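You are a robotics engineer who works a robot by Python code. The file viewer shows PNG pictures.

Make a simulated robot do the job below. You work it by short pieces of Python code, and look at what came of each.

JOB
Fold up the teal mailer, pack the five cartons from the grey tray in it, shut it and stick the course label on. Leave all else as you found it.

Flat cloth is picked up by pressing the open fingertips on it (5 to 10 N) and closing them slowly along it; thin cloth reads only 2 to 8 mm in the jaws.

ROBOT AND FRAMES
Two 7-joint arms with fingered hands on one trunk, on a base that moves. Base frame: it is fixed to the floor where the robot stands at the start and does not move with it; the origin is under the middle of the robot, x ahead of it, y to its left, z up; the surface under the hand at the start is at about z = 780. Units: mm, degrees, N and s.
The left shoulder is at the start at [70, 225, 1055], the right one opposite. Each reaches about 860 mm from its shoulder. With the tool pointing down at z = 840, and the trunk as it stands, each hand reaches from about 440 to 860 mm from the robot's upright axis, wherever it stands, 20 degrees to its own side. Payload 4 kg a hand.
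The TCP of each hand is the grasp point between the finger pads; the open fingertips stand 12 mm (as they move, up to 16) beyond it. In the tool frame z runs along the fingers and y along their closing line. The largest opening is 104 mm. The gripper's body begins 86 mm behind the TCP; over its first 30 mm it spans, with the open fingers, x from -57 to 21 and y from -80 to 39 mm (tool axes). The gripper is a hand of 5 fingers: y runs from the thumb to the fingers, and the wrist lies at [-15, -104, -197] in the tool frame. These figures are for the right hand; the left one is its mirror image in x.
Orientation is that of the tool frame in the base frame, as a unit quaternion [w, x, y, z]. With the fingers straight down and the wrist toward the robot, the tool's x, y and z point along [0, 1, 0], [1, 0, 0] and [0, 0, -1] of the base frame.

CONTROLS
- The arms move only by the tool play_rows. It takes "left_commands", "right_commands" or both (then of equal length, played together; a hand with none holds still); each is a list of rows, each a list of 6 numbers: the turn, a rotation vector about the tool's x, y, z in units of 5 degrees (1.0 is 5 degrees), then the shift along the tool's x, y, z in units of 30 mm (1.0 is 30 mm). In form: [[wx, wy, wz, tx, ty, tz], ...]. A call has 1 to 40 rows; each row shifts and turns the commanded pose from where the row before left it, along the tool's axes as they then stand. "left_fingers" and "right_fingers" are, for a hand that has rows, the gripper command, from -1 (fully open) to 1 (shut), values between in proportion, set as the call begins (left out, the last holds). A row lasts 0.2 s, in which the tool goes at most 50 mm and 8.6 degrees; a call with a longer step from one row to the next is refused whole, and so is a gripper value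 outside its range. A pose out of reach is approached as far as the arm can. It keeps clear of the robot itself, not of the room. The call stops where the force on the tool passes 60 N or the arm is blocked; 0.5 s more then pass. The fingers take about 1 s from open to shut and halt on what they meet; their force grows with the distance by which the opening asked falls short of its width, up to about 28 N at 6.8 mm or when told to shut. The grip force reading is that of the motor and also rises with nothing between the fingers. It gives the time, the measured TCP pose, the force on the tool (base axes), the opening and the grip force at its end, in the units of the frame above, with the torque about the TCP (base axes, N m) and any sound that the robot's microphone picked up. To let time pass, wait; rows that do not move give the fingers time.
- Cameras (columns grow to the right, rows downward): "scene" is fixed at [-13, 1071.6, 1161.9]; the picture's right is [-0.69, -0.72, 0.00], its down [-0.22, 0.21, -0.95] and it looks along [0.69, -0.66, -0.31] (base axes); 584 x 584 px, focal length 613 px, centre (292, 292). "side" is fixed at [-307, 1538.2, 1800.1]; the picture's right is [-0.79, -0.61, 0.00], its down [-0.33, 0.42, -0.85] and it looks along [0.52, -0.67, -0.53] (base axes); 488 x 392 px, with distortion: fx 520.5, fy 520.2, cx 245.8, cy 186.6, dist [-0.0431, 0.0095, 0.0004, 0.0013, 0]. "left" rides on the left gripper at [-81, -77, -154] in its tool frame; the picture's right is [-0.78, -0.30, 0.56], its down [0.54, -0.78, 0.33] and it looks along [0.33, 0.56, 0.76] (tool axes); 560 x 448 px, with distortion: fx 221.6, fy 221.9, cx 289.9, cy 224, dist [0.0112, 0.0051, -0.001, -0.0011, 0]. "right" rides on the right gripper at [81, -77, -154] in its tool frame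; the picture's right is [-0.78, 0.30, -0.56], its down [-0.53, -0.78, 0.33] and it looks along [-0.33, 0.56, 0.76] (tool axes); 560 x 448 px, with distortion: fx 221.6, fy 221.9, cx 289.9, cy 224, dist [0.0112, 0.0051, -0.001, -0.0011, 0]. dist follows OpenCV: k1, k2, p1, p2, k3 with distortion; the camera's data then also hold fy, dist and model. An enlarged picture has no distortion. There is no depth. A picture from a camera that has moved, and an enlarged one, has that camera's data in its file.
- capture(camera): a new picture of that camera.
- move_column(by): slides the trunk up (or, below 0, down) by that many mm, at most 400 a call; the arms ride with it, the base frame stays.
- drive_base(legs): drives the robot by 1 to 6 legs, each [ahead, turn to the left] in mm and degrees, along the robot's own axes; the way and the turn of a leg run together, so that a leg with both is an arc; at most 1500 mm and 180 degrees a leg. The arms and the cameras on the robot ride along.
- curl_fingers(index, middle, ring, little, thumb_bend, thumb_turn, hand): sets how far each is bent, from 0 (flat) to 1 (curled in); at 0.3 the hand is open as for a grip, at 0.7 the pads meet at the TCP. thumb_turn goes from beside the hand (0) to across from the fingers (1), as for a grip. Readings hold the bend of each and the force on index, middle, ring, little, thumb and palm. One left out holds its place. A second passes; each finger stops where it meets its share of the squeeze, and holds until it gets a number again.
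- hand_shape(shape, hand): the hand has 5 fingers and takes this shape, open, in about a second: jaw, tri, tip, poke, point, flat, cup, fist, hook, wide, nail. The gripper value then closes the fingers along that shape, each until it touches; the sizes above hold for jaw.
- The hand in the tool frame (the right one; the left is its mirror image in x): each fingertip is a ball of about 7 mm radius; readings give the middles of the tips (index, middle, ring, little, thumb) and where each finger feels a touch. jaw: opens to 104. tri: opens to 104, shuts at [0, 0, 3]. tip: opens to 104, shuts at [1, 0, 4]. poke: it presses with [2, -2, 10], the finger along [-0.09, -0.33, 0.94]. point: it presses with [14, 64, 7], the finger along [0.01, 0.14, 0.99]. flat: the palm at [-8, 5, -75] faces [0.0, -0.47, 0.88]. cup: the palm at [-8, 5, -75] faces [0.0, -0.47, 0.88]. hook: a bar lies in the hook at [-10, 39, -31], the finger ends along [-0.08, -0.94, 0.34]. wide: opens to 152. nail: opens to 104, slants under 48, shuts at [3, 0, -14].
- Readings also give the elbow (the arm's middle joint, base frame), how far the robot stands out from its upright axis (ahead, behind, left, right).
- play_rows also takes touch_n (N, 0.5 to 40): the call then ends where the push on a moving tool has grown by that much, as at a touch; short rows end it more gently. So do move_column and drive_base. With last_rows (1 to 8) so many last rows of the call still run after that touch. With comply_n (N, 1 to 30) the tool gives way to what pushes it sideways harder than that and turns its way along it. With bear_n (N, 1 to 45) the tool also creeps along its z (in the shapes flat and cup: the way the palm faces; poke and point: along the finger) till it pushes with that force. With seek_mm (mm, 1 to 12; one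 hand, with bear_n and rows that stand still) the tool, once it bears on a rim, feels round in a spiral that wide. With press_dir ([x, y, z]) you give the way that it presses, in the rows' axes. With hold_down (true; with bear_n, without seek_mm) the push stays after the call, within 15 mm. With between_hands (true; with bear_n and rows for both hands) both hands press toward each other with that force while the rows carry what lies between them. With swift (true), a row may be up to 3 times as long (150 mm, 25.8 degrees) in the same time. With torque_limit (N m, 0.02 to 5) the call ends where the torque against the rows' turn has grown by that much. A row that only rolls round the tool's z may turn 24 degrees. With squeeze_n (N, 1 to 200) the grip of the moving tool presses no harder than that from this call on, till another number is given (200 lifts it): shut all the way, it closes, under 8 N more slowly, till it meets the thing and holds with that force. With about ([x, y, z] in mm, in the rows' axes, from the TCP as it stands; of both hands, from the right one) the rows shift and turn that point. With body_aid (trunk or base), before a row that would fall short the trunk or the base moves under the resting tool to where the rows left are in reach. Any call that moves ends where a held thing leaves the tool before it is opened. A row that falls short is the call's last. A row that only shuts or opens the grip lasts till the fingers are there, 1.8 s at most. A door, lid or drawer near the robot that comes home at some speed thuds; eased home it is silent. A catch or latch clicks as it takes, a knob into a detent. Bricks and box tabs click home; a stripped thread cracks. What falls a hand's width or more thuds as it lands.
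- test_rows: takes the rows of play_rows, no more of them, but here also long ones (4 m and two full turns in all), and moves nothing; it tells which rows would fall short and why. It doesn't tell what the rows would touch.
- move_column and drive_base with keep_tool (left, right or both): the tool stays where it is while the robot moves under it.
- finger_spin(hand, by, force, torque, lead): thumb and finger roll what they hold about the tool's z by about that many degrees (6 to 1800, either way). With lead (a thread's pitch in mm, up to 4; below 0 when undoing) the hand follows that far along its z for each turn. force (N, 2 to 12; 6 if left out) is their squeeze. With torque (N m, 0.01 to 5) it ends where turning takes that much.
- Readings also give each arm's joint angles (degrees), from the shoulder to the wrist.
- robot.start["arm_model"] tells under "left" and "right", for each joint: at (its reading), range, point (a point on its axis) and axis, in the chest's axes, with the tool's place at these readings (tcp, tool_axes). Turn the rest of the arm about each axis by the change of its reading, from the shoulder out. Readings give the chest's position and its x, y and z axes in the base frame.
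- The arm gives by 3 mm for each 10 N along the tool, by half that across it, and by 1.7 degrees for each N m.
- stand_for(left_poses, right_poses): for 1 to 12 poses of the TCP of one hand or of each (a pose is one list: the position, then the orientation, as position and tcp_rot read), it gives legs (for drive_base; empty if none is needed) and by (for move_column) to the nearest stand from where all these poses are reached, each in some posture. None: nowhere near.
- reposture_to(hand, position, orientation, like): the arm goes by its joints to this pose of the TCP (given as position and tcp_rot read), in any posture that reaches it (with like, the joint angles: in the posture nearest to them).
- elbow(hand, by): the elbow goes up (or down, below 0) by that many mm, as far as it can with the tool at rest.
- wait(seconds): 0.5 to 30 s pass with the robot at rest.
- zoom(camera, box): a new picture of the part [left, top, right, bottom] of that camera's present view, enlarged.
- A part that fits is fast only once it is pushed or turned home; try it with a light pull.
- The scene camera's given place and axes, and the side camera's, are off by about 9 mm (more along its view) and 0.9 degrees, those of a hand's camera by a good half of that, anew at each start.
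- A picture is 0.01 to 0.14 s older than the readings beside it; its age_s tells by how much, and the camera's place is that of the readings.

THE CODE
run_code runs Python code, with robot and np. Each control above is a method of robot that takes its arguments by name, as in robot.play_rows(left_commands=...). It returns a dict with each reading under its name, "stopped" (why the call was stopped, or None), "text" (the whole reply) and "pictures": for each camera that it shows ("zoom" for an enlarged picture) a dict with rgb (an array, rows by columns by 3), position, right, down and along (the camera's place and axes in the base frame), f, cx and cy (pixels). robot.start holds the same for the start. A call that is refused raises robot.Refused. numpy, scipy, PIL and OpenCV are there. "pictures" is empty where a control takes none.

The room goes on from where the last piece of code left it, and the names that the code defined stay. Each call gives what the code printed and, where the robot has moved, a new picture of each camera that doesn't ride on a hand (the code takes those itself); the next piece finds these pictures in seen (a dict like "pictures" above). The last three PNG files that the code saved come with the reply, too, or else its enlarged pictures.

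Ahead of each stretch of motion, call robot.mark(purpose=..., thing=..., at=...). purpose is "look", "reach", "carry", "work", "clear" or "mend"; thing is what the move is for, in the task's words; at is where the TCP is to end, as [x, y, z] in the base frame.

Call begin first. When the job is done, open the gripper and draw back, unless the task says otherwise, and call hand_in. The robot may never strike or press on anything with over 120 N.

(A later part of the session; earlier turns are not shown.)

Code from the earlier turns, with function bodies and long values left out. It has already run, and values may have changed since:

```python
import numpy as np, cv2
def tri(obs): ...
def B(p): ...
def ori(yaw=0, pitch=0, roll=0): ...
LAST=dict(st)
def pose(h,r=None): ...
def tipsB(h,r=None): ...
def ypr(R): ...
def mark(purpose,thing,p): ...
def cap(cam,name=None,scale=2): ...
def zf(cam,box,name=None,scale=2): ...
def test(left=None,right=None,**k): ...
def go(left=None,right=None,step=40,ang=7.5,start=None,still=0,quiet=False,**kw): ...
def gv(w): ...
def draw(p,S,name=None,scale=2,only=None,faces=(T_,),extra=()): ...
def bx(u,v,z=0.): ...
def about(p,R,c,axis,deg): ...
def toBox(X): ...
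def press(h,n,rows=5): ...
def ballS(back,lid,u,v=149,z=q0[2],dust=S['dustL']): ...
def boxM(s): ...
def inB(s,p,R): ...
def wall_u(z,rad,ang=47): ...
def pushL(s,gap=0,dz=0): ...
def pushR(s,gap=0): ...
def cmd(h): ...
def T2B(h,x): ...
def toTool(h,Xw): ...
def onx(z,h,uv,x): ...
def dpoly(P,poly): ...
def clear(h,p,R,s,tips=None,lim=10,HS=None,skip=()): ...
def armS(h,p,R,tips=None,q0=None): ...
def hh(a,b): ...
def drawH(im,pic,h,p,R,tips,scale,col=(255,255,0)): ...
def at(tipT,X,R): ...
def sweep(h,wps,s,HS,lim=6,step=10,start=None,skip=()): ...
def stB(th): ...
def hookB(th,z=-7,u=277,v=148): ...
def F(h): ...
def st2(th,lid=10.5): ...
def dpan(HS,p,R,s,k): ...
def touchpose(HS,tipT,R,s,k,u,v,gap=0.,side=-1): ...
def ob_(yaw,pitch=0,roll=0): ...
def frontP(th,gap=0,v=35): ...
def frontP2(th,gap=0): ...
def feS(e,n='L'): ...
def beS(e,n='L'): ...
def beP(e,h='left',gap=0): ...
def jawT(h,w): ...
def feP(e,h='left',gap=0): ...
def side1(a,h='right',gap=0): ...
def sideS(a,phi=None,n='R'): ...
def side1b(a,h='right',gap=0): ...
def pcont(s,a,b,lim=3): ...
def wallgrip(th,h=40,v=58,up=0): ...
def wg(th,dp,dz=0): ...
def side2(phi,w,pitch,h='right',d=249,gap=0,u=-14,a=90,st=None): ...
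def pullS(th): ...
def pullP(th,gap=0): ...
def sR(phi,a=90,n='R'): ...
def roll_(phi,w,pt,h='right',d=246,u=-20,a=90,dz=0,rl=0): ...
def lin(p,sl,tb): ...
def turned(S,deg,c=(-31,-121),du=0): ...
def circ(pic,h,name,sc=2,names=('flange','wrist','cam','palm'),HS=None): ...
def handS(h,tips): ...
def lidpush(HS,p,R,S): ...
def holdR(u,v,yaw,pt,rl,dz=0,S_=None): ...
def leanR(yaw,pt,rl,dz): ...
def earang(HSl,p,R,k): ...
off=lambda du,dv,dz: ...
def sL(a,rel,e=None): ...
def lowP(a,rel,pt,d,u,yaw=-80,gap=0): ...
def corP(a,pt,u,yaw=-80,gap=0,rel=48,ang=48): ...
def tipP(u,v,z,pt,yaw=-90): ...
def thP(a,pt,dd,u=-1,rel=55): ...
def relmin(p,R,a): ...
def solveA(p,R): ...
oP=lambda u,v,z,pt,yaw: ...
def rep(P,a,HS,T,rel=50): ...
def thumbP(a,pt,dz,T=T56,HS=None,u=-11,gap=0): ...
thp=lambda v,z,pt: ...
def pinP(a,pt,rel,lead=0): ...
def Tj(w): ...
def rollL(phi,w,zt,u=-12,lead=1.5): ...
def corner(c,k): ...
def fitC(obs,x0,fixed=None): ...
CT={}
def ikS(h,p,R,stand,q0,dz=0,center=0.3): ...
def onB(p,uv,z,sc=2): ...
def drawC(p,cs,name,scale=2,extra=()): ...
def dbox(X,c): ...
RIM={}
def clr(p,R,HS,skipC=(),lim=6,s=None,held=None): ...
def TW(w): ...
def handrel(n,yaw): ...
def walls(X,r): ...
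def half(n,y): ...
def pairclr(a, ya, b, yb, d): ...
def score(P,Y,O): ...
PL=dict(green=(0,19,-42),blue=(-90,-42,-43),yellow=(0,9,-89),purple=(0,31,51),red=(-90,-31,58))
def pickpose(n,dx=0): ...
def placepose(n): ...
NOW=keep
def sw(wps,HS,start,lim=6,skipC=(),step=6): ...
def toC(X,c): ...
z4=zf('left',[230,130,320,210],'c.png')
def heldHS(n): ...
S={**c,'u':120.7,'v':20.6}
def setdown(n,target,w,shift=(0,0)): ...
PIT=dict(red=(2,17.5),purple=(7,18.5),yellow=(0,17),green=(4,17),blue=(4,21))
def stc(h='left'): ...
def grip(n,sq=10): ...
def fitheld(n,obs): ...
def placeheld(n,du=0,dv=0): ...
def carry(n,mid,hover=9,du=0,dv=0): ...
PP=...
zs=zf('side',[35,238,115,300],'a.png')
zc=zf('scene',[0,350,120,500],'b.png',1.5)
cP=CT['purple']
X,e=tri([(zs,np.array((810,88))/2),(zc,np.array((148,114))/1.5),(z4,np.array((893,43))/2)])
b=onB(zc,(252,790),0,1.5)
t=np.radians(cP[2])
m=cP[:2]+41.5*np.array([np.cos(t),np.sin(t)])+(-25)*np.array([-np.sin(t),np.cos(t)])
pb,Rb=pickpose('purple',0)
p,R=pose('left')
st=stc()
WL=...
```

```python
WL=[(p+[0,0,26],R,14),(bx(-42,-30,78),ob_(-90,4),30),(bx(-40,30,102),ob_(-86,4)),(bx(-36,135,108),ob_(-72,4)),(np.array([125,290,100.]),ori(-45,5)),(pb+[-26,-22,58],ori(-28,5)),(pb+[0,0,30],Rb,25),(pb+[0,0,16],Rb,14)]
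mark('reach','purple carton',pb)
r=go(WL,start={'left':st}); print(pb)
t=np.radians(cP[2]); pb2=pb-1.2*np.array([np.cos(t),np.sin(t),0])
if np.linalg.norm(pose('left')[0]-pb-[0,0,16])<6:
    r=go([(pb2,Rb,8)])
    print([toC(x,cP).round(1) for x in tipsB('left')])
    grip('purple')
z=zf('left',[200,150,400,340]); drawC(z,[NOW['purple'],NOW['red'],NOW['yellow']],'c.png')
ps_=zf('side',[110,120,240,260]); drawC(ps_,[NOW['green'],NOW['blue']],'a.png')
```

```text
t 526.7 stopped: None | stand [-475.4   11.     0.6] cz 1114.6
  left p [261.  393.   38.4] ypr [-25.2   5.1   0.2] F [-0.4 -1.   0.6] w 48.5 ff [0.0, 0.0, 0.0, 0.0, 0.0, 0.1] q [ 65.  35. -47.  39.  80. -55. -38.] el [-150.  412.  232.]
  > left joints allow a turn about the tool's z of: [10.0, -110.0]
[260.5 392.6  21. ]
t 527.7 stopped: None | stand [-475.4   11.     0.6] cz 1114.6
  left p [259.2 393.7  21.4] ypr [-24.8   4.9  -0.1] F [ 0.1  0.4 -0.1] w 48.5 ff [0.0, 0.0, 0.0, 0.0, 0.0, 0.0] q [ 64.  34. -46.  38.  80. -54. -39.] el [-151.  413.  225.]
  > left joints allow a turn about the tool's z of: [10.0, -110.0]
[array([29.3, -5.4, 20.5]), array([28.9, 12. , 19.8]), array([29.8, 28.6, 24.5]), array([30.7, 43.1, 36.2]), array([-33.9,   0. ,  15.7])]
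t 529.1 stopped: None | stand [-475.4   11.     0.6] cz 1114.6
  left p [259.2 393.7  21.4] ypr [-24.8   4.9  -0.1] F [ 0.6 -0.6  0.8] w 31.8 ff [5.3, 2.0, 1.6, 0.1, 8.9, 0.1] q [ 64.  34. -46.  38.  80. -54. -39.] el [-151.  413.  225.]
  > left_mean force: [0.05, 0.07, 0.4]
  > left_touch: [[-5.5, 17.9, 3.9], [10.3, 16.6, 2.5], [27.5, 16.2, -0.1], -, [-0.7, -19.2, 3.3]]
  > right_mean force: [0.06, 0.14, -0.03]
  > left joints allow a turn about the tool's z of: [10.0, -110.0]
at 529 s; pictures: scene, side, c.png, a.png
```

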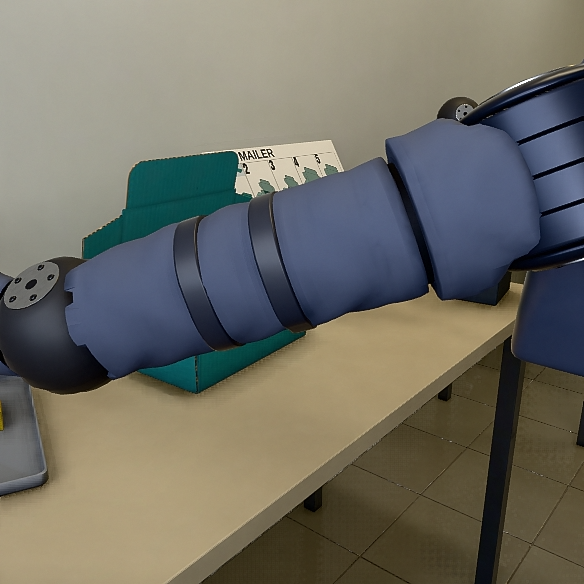

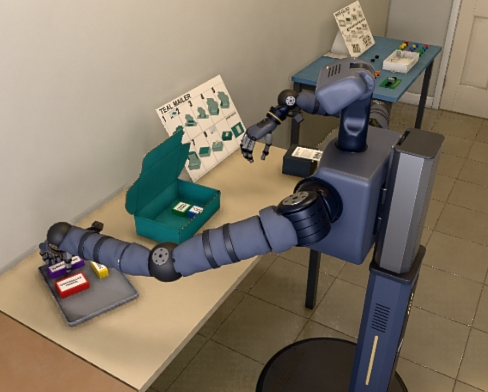

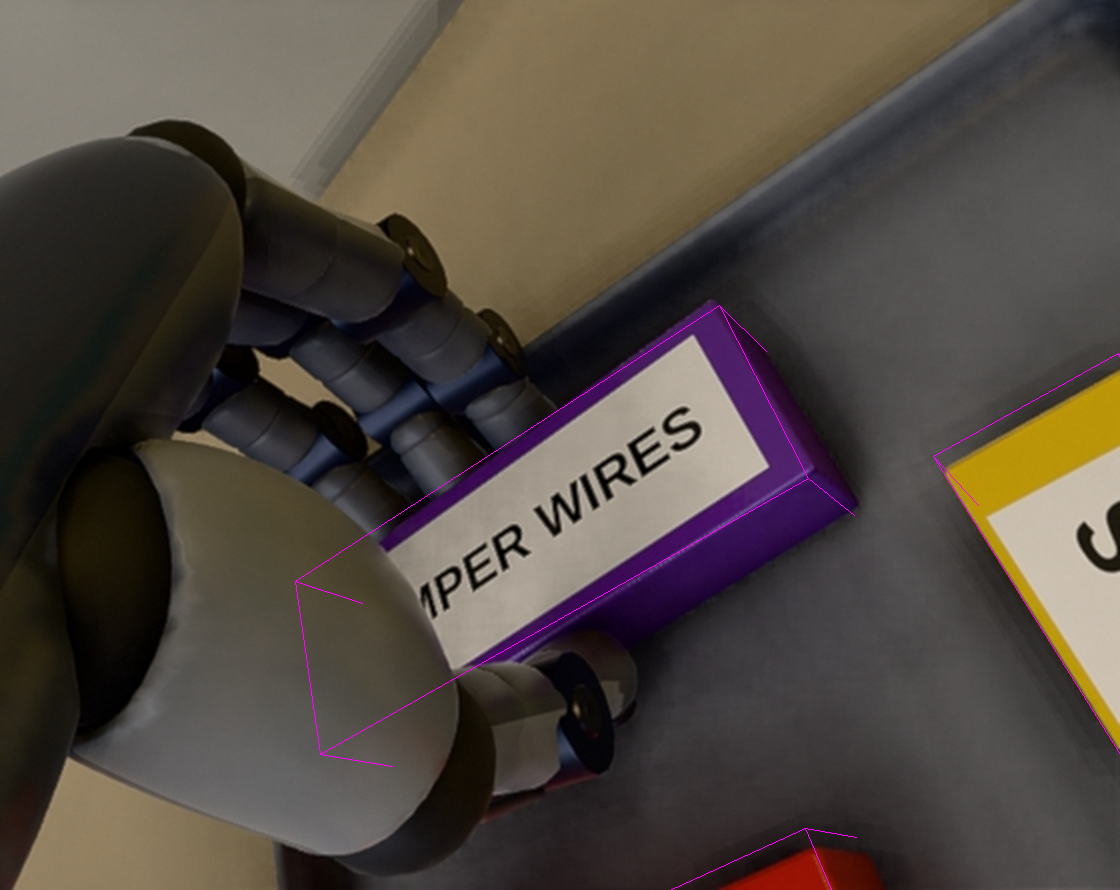

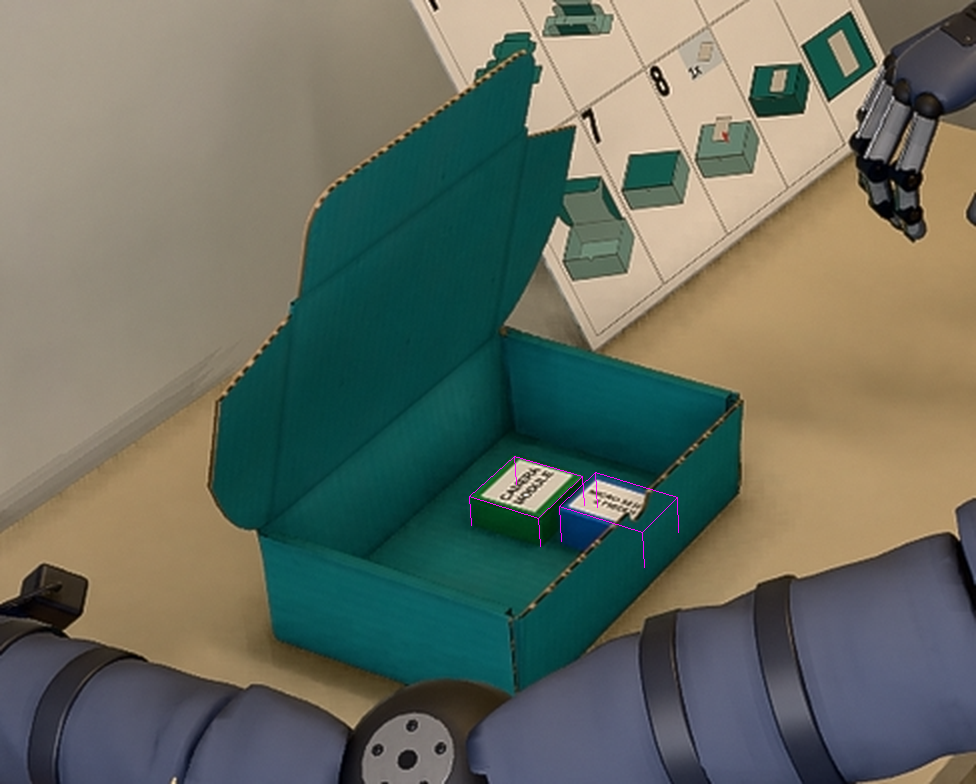

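```python
NOW['purple']=fitheld('purple',[(z,(711,299),'FRt'),(z,(807,470),'NRt'),(z,(858,508),'NRb')])
WL,PP=carry('purple',[(np.array([238,382,78.]),ori(-23,5),35),(np.array([125,305,112.]),ori(-14,5)),(bx(-4,170,115),ob_(-5,5)),(bx(2,70,110),ob_(-2,5)),(bx(19,52,78),ob_(-1,5),25)])
print(toBox(PP[0]),ypr(PP[1]))
sw(WL[1:]+[PP],heldHS('purple'),WL[0][:2],lim=10,skipC=('purple',)); test(WL)
```

```text
purple [260.2 392.6 -22.8] 0.7
[28.6 51.5 20.4] [ 1.6  4.9 -0.1]
sweep {'C>base': (0.6, '86/86'), 'm1>lid': (2.9, '80/86'), 'm2>lid': (2.9, '80/86'), 'C>table': (3.4, '86/86'), 'tT>base': (3.7, '86/86'), 'm1>back': (4.8, '86/86'), 'm2>back': (4.8, '86/86'), 'tT>table': (6.5, '86/86'), 'r1>lid': (6.6, '80/86'), 'r2>lid': (6.6, '80/86'), 'iT>base': (8.5, '86/86'), 'palm>lid': (8.9, '80/86'), 'C>inL': (9.1, '71/86'), 'r1>back': (9.2, '86/86'), 'r2>back': (9.2, '86/86'), 'mT>base': (9.2, '86/86'), 'C>stL': (9.4, '71/86')}
rows 20 every row is in reach
left fingertips at the last pose, as now bent (base frame): [[754.0, 606.0, 806.0], [752.0, 623.0, 807.0], [748.0, 639.0, 810.0], [743.0, 654.0, 822.0], [708.0, 604.0, 803.0]]
at 529 s; pictures: scene, side
```

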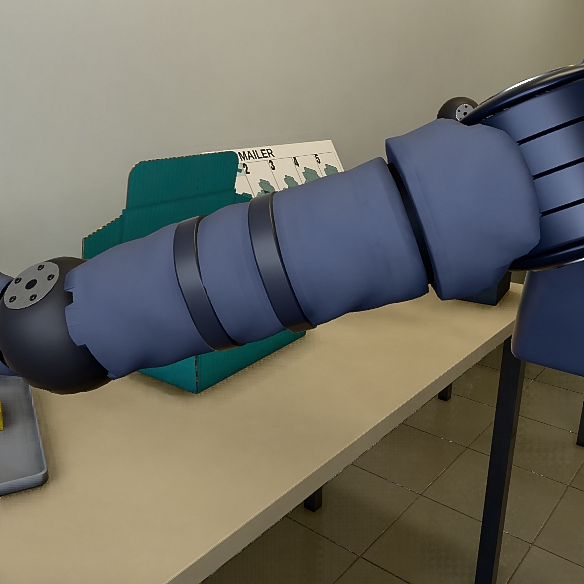

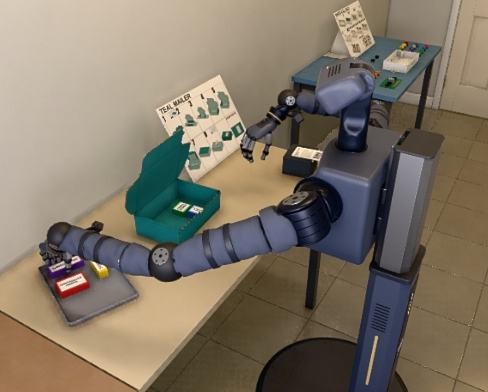

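```python
WL,PP=carry('purple',[(np.array([238,382,78.]),ori(-23,5),35),(np.array([125,305,114.]),ori(-14,5)),(bx(-4,170,118),ob_(-5,5)),(bx(0,60,114),ob_(-2,5)),(bx(15,51,80),ob_(-1,5),25)])
WL[-2]=(WL[-2][0]+off(-4,0,0),)+WL[-2][1:]
sw(WL[3:],heldHS('purple'),WL[2][:2],lim=10,skipC=('purple',))
mark('carry','purple carton',PP[0])
r=go(WL); print(toBox(pose('left')[0]),toBox(PP[0]))
z=cap('left'); draw(z,S,'c.png',only=['base','back','inL','inR']); ps_=zf('side',[110,120,240,260],'a.png')
```

```text
sweep {'m1>back': (5.8, '56/56'), 'm2>back': (5.8, '56/56'), 'm1>lid': (6.8, '52/56'), 'm2>lid': (6.8, '52/56'), 'C>base': (9.6, '56/56')}
t 533.7 stopped: None | stand [-475.4   11.     0.6] cz 1114.2
  left p [146.3  73.6  28.4] ypr [1.6 4.8 0. ] F [-0.7  0.4 -0.2] w 31.4 ff [5.2, 2.3, 1.6, 0.1, 8.9, 0.0] q [ 57.  22. -66.  92.  23. -80.  62.] el [-141.  344.  174.]
  > left_touch: [[-6.2, 17.9, 3.8], [11.0, 17.3, 2.9], [27.2, 15.6, 0.1], -, [0.2, -18.9, 3.4]]
  > left joints allow a turn about the tool's z of: [140.0, -120.0]
[28.9 51.3 28.4] [28.6 51.5 20.4]
at 534 s; pictures: scene, side, c.png, a.png
```

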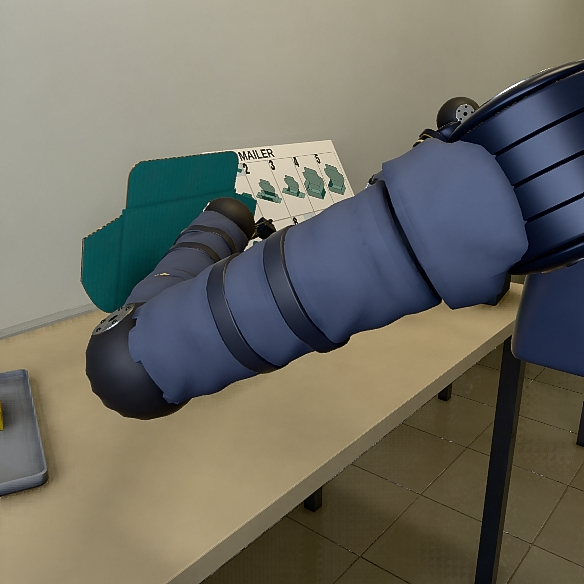

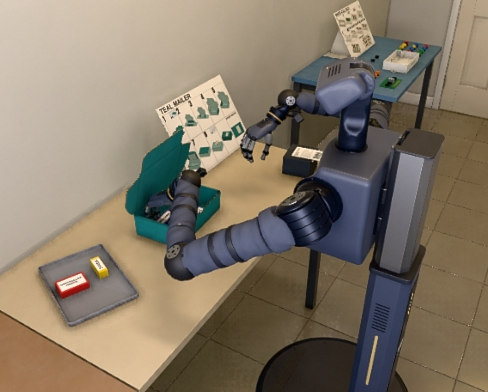

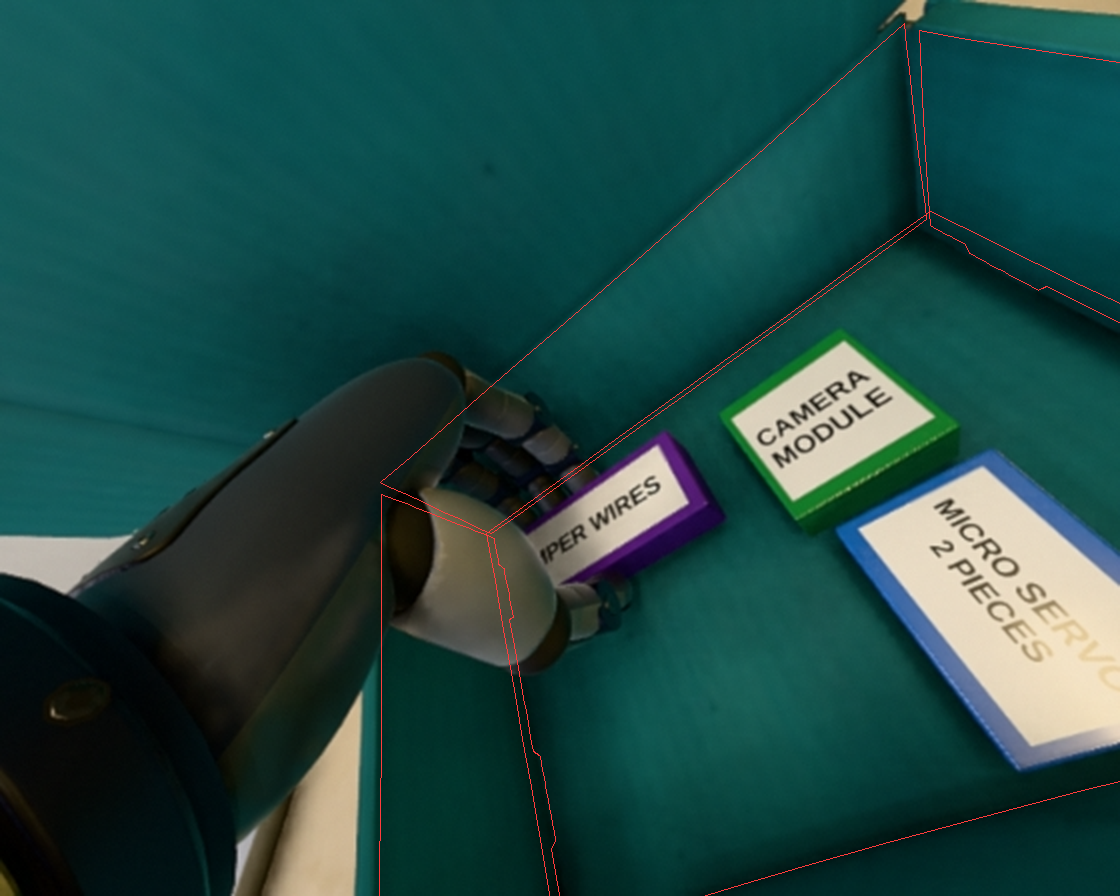

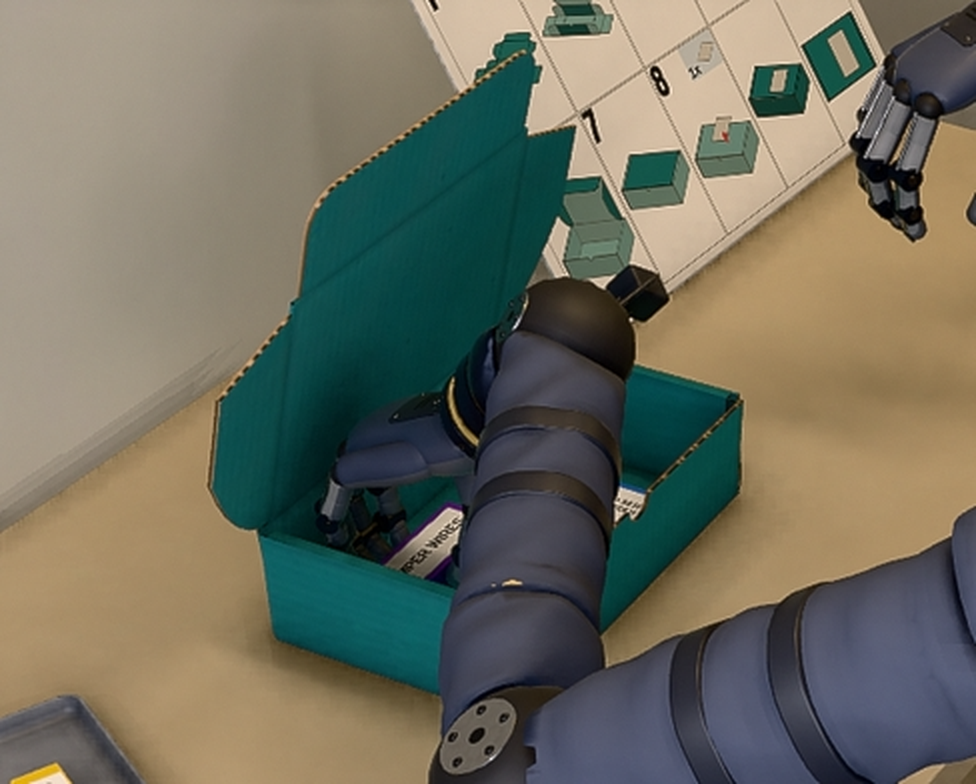

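```python
PL['purple']=(0,31.5,51)
setdown('purple',PP,41.5,(1.5,0))
for n in ('yellow','red'):
    t=np.radians(NOW[n][2]); NOW[n][:2]-=1.2*np.array([np.cos(t),np.sin(t)])
pb,Rb=pickpose('yellow',0); pb=pb-2.5*Rb[:,0]; p,R=pose('left'); st=stc(); print(st[0],p)
WL=[(p+off(-1,0,22),R,12),(bx(14,52,72),ob_(-1,5),30),(bx(0,90,100),ob_(-3,4)),(bx(-6,180,104),ob_(-9,3)),(np.array([135,300,92.]),ori(-20,1)),(pb+[0,0,50],Rb,30)]
sw(WL[1:],handS('left',LAST['left_fingertips']),WL[0][:2],lim=9); sw([(pb,Rb)],handS('left',TW(86)),WL[-1][:2],lim=9); test(WL,start={'left':st})
z=zf('left',[200,150,400,340]); drawC(z,[NOW['purple'],NOW['green']],'c.png')
```

```text
down stopped in row 3 (left hand): the force on the tool changed by as much as was asked; the commanded pose now lies on the row's line, as far along as the tool got [29.5 52.7 21.8] [-0.5  0.3  0.5]
t 536.1 stopped: None | stand [-475.4   11.     0.6] cz 1115.0
  left p [146.9  74.5  18.6] ypr [1.6 5.  0.2] F [-0.8 -0.3  0.5] w 39.9 ff [0.0, 0.4, 0.0, 0.0, 0.0, 0.1] q [ 57.  22. -67.  92.  22. -78.  63.] el [-143.  348.  173.]
  > left_mean force: [-0.03, 0.17, 0.58]
  > left_touch: [-, [11.0, 60.0, -32.1], -, -, -]
  > right_mean force: [0.18, 0.02, 0.14]
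  > left joints allow a turn about the tool's z of: [140.0, -110.0]
[146.8  73.3  20.1] [146.9  74.5  18.6]
sweep {'m1>lid': (4.1, '1/60'), 'm2>lid': (4.1, '1/60'), 'r1>lid': (6.6, '1/60'), 'r2>lid': (6.6, '1/60')}
sweep {'t2>yellow': (4.3, '9/9'), 'mT>trayfloor': (5.2, '9/9'), 'iT>trayfloor': (6.0, '9/9'), 'tT>trayfloor': (6.0, '9/9'), 'tT>yellow': (7.1, '8/9'), 'mT>yellow': (7.4, '7/9'), 'iT>yellow': (7.4, '7/9'), 'i3>yellow': (8.7, '9/9')}
rows 15 every row is in reach
left fingertips at the last pose, as now bent (base frame): [[745.0, 867.0, 845.0], [751.0, 883.0, 845.0], [755.0, 899.0, 848.0], [757.0, 914.0, 861.0], [693.0, 889.0, 846.0]]
at 536 s; pictures: scene, side, c.png
```

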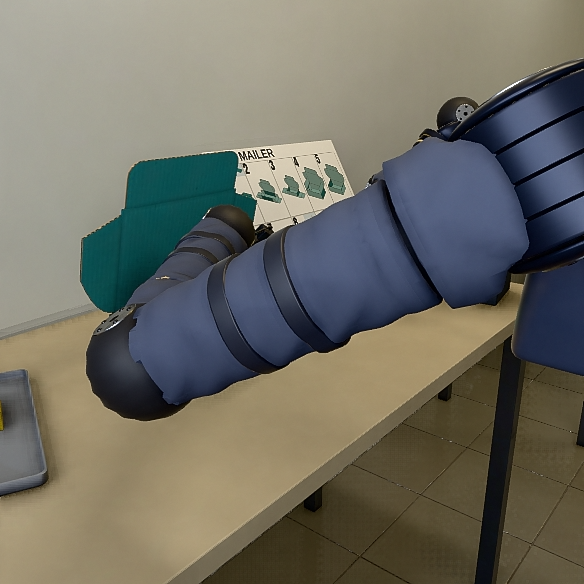

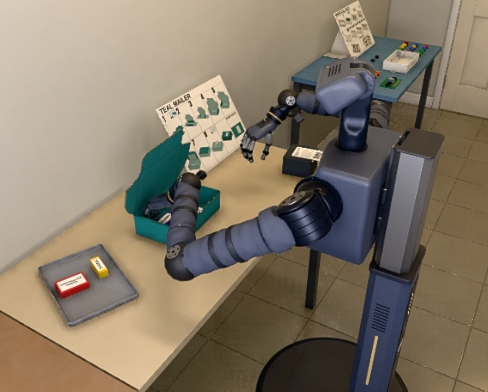

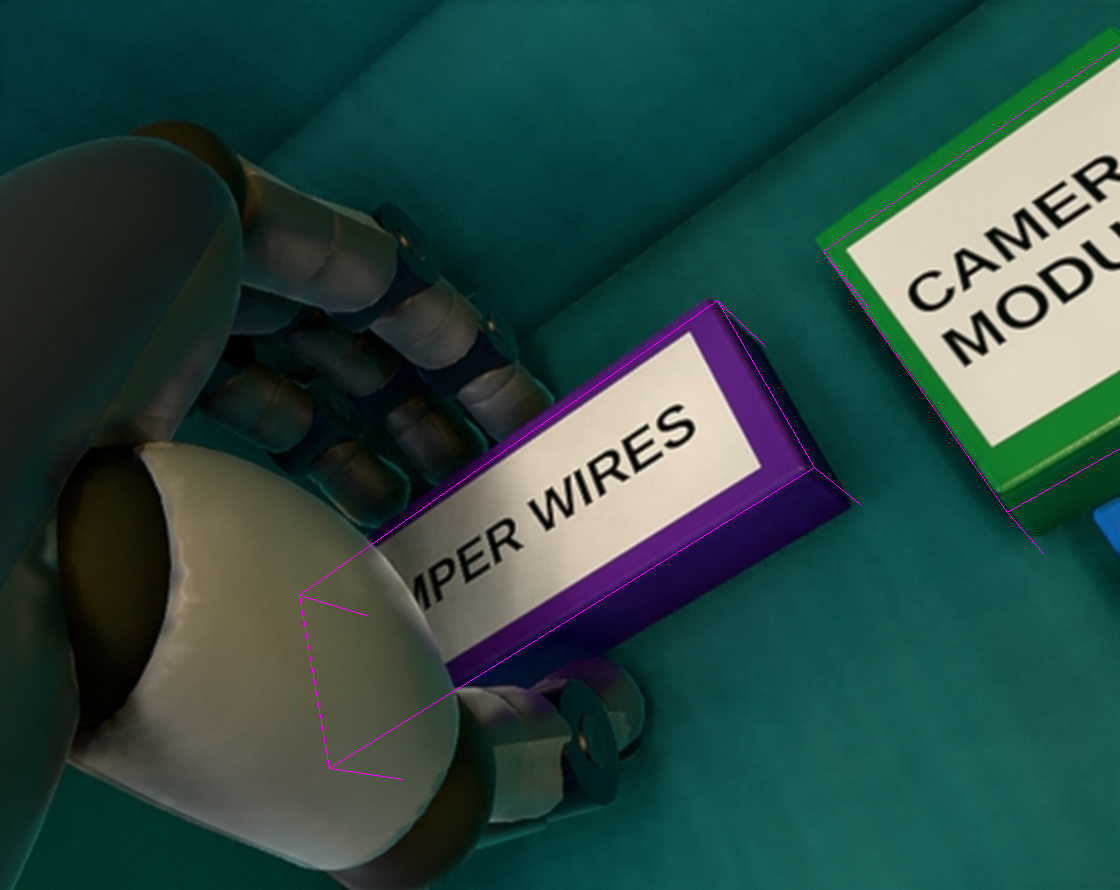

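```python
WL[0]=(p+off(-1.5,0,22),R,12); WL[1]=(bx(11,52,72),ob_(-1,5),30); WL[2]=(bx(-4,90,100),ob_(-3,4)); WL[3]=(bx(-10,180,104),ob_(-9,3))
mark('reach','yellow carton',pb)
r=go(WL,start={'left':st})
z=zf('left',[220,170,420,340]); drawC(z,[NOW['yellow'],NOW['red']],'c.png')
ps_=zf('side',[110,120,240,260]); draw(ps_,S,'a.png',only=['base','front','back','lid','tuck','dustL','dustR','stL','stR'])
```

```text
t 539.6 stopped: None | stand [-475.4   11.     0.6] cz 1115.4
  left p [169.4 344.2  69.3] ypr [-24.9  -0.   -0.4] F [-0.2 -0.8 -0.3] w 41.3 ff [0.0, 0.0, 0.0, 0.1, 0.0, 0.0] q [ 58.  51. -52.  78.  73. -61.  -7.] el [-213.  484.  229.]
  > left joints allow a turn about the tool's z of: [70.0, -150.0]
at 540 s; pictures: scene, side, c.png, a.png
```

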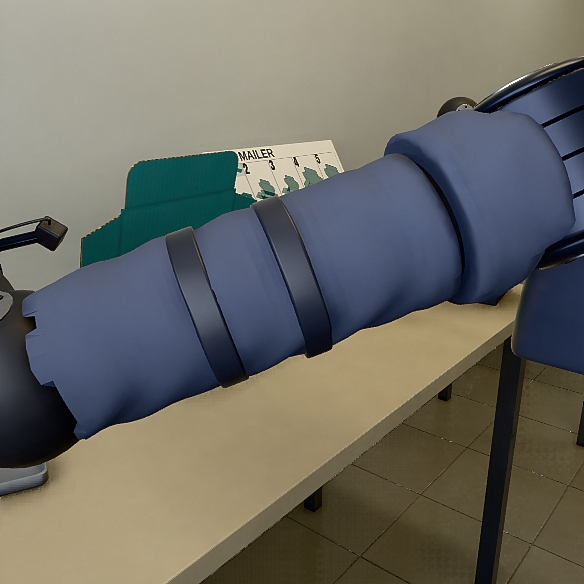

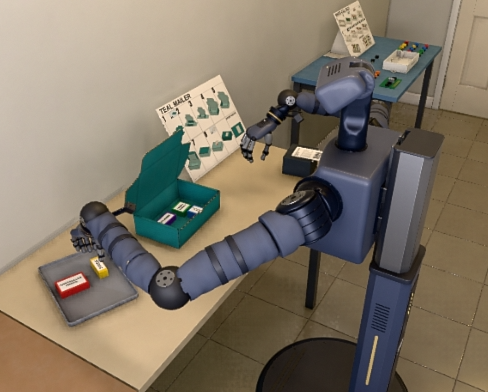

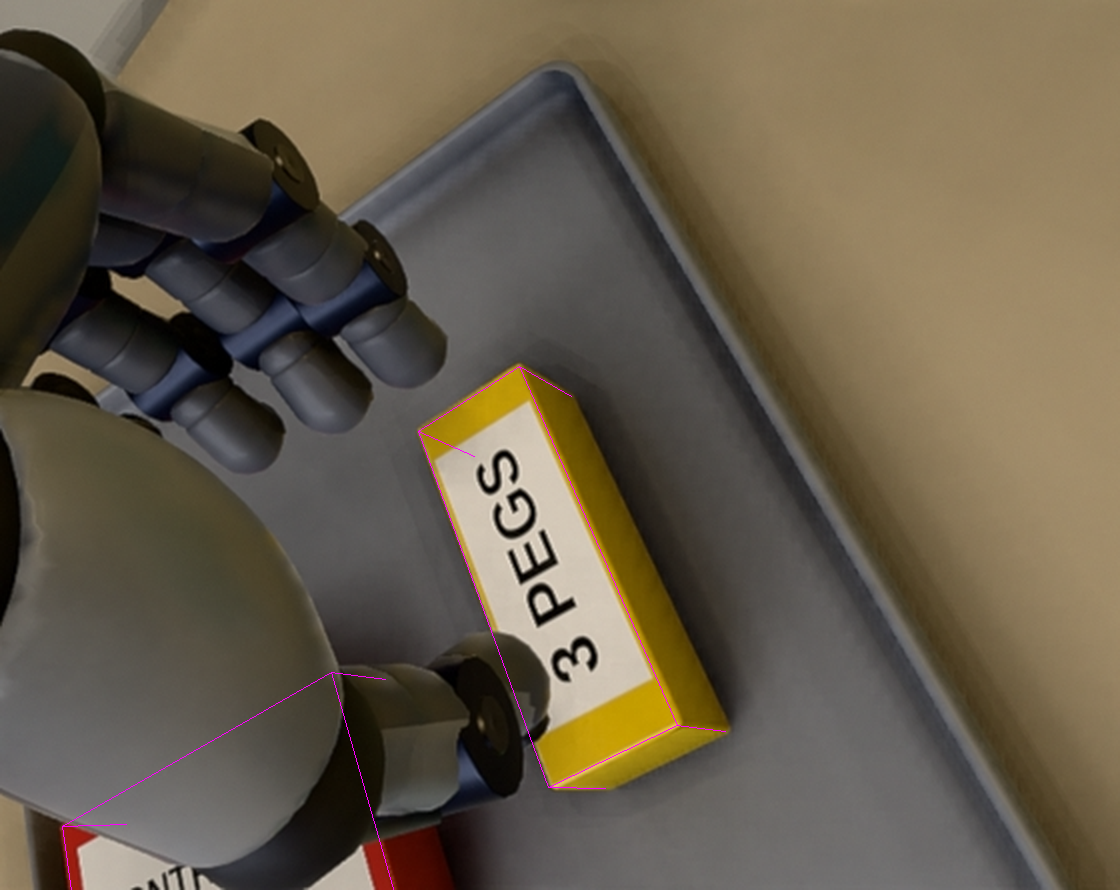

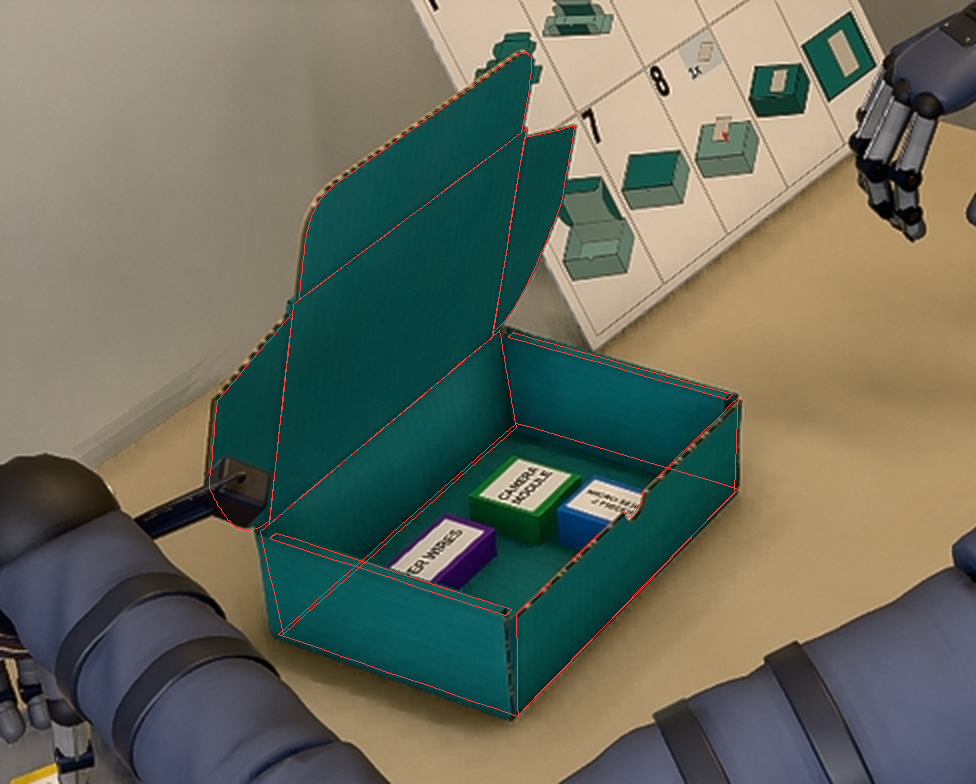

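```python
mark('reach','yellow carton',pb)
r=go([(pb+[0,0,24],Rb,8.5),(pb,Rb,12)],left_fingers=gv(87))
print([toC(x,NOW['yellow']).round(1) for x in tipsB('left')])
grip('yellow',8)
print([toC(x,NOW['yellow']).round(1) for x in tipsB('left')])
z=zf('left',[200,150,400,340]); drawC(z,[NOW['yellow']],'c.png')
```

```text
t 541.0 stopped: None | stand [-475.4   11.     0.6] cz 1115.4
  left p [169.9 343.3  20.2] ypr [-24.2   0.4   0.1] F [-1.1  0.3 -0.3] w 87.7 ff [0.0, 0.0, 0.0, 0.0, 0.1, 0.1] q [ 54.  50. -52.  76.  71. -55.  -8.] el [-223.  480.  214.]
  > left joints allow a turn about the tool's z of: [60.0, -150.0]
[array([51.5, -8.6, 16. ]), array([51.3,  8.2, 16.8]), array([52.4, 24.6, 20.7]), array([50.9, 39.3, 36.3]), array([-51.1,  -3.5,  16.8])]
t 542.7 stopped: None | stand [-475.4   11.     0.6] cz 1115.4
  left p [169.8 343.6  20.6] ypr [-24.2   0.5   0.2] F [0.1 0.4 0.2] w 67.4 ff [4.2, 3.0, 0.0, 0.1, 7.1, 0.0] q [ 54.  50. -52.  76.  71. -55.  -8.] el [-223.  480.  214.]
  > left_mean force: [0.0, 0.01, 0.08]
  > left_touch: [[-6.6, 37.0, 3.9], [11.1, 36.8, 4.1], -, -, [-0.3, -35.0, 2.7]]
  > right_mean force: [-0.02, 0.01, 0.07]
  > left joints allow a turn about the tool's z of: [60.0, -150.0]
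[array([42.3, -9.5, 15.7]), array([42.4,  7.3, 16.4]), array([35.7, 24.5, 21.1]), array([35. , 38.8, 30.4]), array([-39.8,  -3.6,  16.9])]
at 543 s; pictures: scene, side, c.png
```

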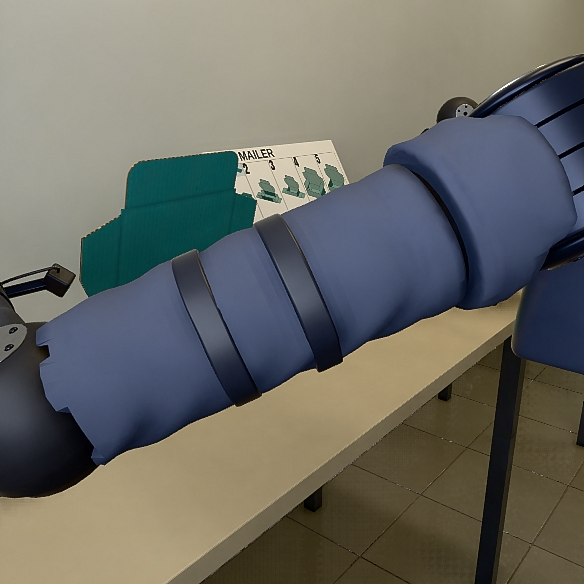

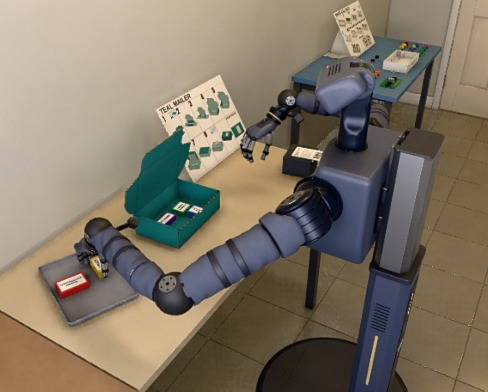

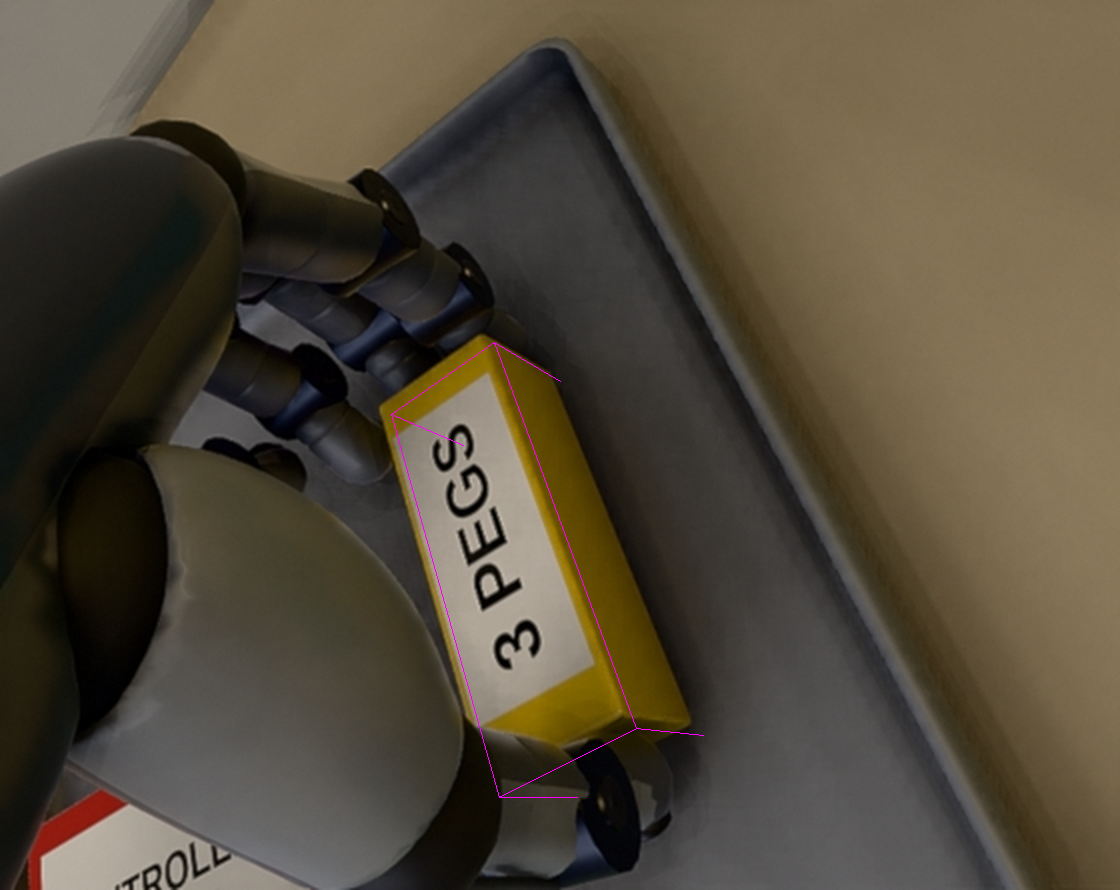

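```python
NOW['yellow']=fitheld('yellow',[(z,(486,335),'FRt'),(z,(380,408),'FLt'),(z,(621,714),'NRt'),(z,(690,722),'NRb')])
S['u']+=0.7
for n in ('green','blue'): NOW[n][0]+=1.2
PL['yellow']=(-5,13.5,-93)
WL,PP=carry('yellow',[(np.array([155,325,82.]),ori(-22,0),35),(np.array([112,262,114.]),ori(-15,0)),(bx(-16,130,116),ob_(-7,0)),(bx(-14,-40,112),ob_(-5,0)),(bx(-3,-88,84),ob_(-5,0),25)])
WL[-2]=(WL[-2][0]+off(-5,0,0),)+WL[-2][1:]
print(toBox(PP[0]),ypr(PP[1]))
sw(WL[1:]+[PP],heldHS('yellow'),WL[0][:2],lim=12,skipC=('yellow',)); test(WL)
# distance to the parked right hand
N,C,r=handS('left',LAST['left_fingertips']); XL=PP[0]+[0,0,40]+C@PP[1].T; N2_,C2,r2=handS('right',LAST['right_fingertips']); p2,R2=pose('right'); XR=p2+C2@R2.T
print('hands',(np.linalg.norm(XL[:,None]-XR[None],axis=2)-r[:,None]-r2[None]).min())
```

```text
yellow [174.1 346.7 -24.5] 0.3
[ 10.5 -97.3  19.6] [-1.1  0.5  0.2]
sweep {'i1>inR': (-3.9, '92/92'), 'i1>stR': (-2.5, '91/92'), 'i2>inR': (-2.4, '89/92'), 'i2>stR': (-0.9, '88/92'), 'i1>beR': (-0.4, '92/92'), 'rT>green': (0.4, '91/92'), 'lT>green': (0.4, '92/92'), 'C>base': (0.9, '92/92'), 'i2>beR': (1.1, '89/92'), 'i3>inR': (1.2, '86/92'), 'i1>outR': (2.1, '92/92'), 'iT>inR': (3.6, '86/92'), 'i2>outR': (3.6, '89/92'), 'r3>green': (3.6, '92/92'), 'C>table': (3.7, '92/92'), 'i3>beR': (4.7, '86/92'), 'tT>base': (4.8, '92/92'), 'i3>stR': (4.9, '85/92'), 'iT>base': (4.9, '92/92'), 'l3>green': (5.1, '92/92'), 'mT>base': (5.6, '92/92'), 'iT>beR': (7.1, '86/92'), 'i3>outR': (7.2, '86/92'), 't1>inR': (7.5, '92/92'), 'tT>table': (7.6, '92/92'), 'iT>table': (7.7, '92/92'), 'mT>table': (8.4, '92/92'), 't1>stR': (8.6, '92/92'), 'C>blue': (8.8, '87/92'), 'm1>dustL': (9.0, '32/92'), 'm2>dustL': (9.0, '32/92'), 'C>inR': (9.3, '86/92'), 't2>inR': (9.5, '91/92'), 'm1>back':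 (9.5, '92/92'), 'm2>back': (9.5, '92/92'), 'iT>outR': (9.6, '86/92'), 'rT>base': (10.3, '92/92'), 'm3>base': (10.7, '92/92'), 'r2>green': (10.7, '92/92'), 't2>stR': (10.9, '91/92'), 'i3>base': (11.2, '92/92'), 'iT>stR': (11.4, '82/92'), 'C>green': (12.0, '90/92')}
rows 23 every row is in reach
left fingertips at the last pose, as now bent (base frame): [[784.0, 459.0, 804.0], [782.0, 476.0, 804.0], [774.0, 492.0, 808.0], [772.0, 506.0, 818.0], [702.0, 457.0, 804.0]]
hands 42.91266981134603
at 543 s; pictures: scene, side
```

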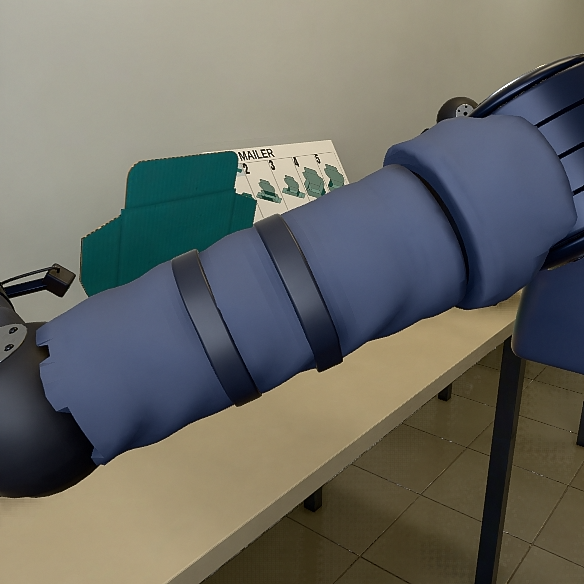

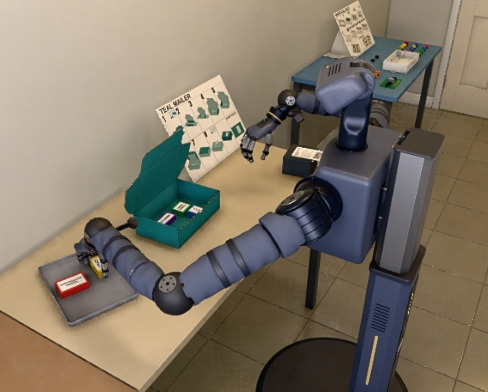

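```python
HH=heldHS('yellow')
def yplace(yaw,u,v,pt):
    PL['yellow']=(yaw,u,v); P=placeheld('yellow'); return about(P[0],P[1],bx(u-35,v,3),off(0,1,0),-pt)
for yaw,u,v,pt in [(0,16,-93,0),(0,17,-93,2),(1,18,-93,3),(2,18,-94,3),(0,19,-92,3),(2,20,-92,4)]:
    P=yplace(yaw,u,v,pt); c_=clr(*P,HH,skipC=('yellow',),lim=12); print(yaw,u,v,pt,toBox(P[0]).round(1),ypr(P[1]),{k:x for k,x in c_.items() if k in('i1>inR','rT>green','lT>green','m1>back','tT>base','C>inR','r3>green')})
```

```text
0 16 -93 0 [ 13.4 -97.5  19.6] [3.9 0.5 0.2] {'rT>green': -1.3, 'i1>inR': -0.6, 'lT>green': 0.1, 'r3>green': 2.5, 'tT>base': 4.8, 'm1>back': 7.1}
0 17 -93 2 [ 13.8 -97.5  20.7] [3.9 2.5 0.2] {'rT>green': -1.0, 'i1>inR': -0.6, 'lT>green': 2.1, 'r3>green': 3.3, 'tT>base': 4.5, 'm1>back': 8.3}
1 18 -93 3 [ 14.5 -97.6  21.3] [4.9 3.5 0.2] {'rT>green': -1.1, 'i1>inR': 0.1, 'lT>green': 3.0, 'r3>green': 3.8, 'tT>base': 4.4, 'm1>back': 8.5, 'C>inR': 11.8}
2 18 -94 3 [ 14.6 -98.6  21.3] [5.9 3.5 0.1] {'rT>green': -1.2, 'i1>inR': -0.2, 'lT>green': 2.8, 'r3>green': 3.5, 'tT>base': 4.4, 'm1>back': 8.5, 'C>inR': 10.1}
0 19 -92 3 [ 15.4 -96.5  21.3] [3.9 3.5 0.2] {'rT>green': 0.1, 'i1>inR': 0.4, 'lT>green': 3.8, 'tT>base': 4.4, 'r3>green': 4.9, 'm1>back': 7.4}
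2 20 -92 4 [ 16.3 -96.6  21.8] [5.9 4.5 0.1] {'rT>green': -0.3, 'i1>inR': 2.0, 'tT>base': 4.2, 'lT>green': 4.4, 'r3>green': 5.1, 'm1>back': 7.7}
at 543 s; pictures: none, as the robot has not moved
```

```python
PP=yplace(0,21,-90,3.5); p,R=pose('left')
print(toBox(PP[0]),{k:x for k,x in clr(*PP,HH,skipC=('yellow',),lim=9).items()})
WL=[(p+[0,0,24],R,12),(np.array([153,325,82.]),ori(-21,1),35),(np.array([106,262,114.]),ori(-14,2)),(bx(-20,130,116),ob_(-5,3)),(bx(-14,-40,112),ob_(-1,3.5)),(bx(-2,-86,84),ob_(0,4),25),(PP[0]+off(-6,1,34),PP[1],20),(PP[0]+off(-1,0,16),PP[1],10)]
sw(WL[1:],HH,WL[0][:2],lim=9,skipC=('yellow',))
mark('carry','yellow carton',PP[0])
r=go(WL); print(toBox(pose('left')[0]),toBox(PP[0]))
z=zf('left',[180,130,420,340]); drawC(z,[NOW['green'],NOW['blue']],'c.png',extra=[np.r_[x[:2],24] for x in tipsB('left')[:4]]); ps_=zf('side',[130,160,230,240],'a.png')
```

```text
[ 17.3 -94.5  21.5] {'C>base': 0.9, 'rT>green': 1.6, 'i1>inR': 2.5, 'C>table': 3.7, 'i1>stR': 3.8, 'tT>base': 4.3, 'i2>inR': 4.3, 'lT>green': 5.3, 'm1>back': 6.0, 'm2>back': 6.0, 'i1>beR': 6.4, 'r3>green': 6.6, 'm3>back': 7.0, 'tT>table': 7.1, 't1>inR': 7.4, 'i2>beR': 7.8, 'i3>inR': 8.0, 'i1>outR': 8.5, 't1>stR': 8.5, 'C>blue': 8.8}
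sweep {'i2>inR': (4.8, '91/91'), 'i1>inR': (4.8, '91/91'), 'i2>stR': (5.9, '91/91'), 'i1>stR': (5.9, '91/91'), 'm1>lid': (6.9, '91/91'), 'm2>lid': (6.9, '91/91'), 'i3>inR': (8.0, '91/91'), 'C>blue': (8.3, '89/91'), 'i2>beR': (8.7, '91/91'), 'm1>back': (8.8, '91/91'), 'm2>back': (8.8, '91/91'), 'i1>beR': (8.8, '91/91')}
t 547.6 stopped: None | stand [-475.4   11.     0.6] cz 1115.4
  left p [143.4 -72.3  37.2] ypr [3.9 3.9 0.5] F [ 0.1 -0.9 -0.5] w 65.3 ff [4.4, 3.0, 0.1, 0.0, 7.5, 0.0] q [ 64.  -1. -72.  73.  21. -84.  70.] el [-111.  211.  192.]
  > left_touch: [[-6.1, 37.4, 3.6], [11.4, 37.1, 4.6], -, -, [0.4, -34.6, 3.2]]
  > left joints allow a turn about the tool's z of: [110.0, -40.0]
[ 16.1 -94.1  37.2] [ 17.3 -94.5  21.5]
at 548 s; pictures: scene, side, c.png, a.png
```

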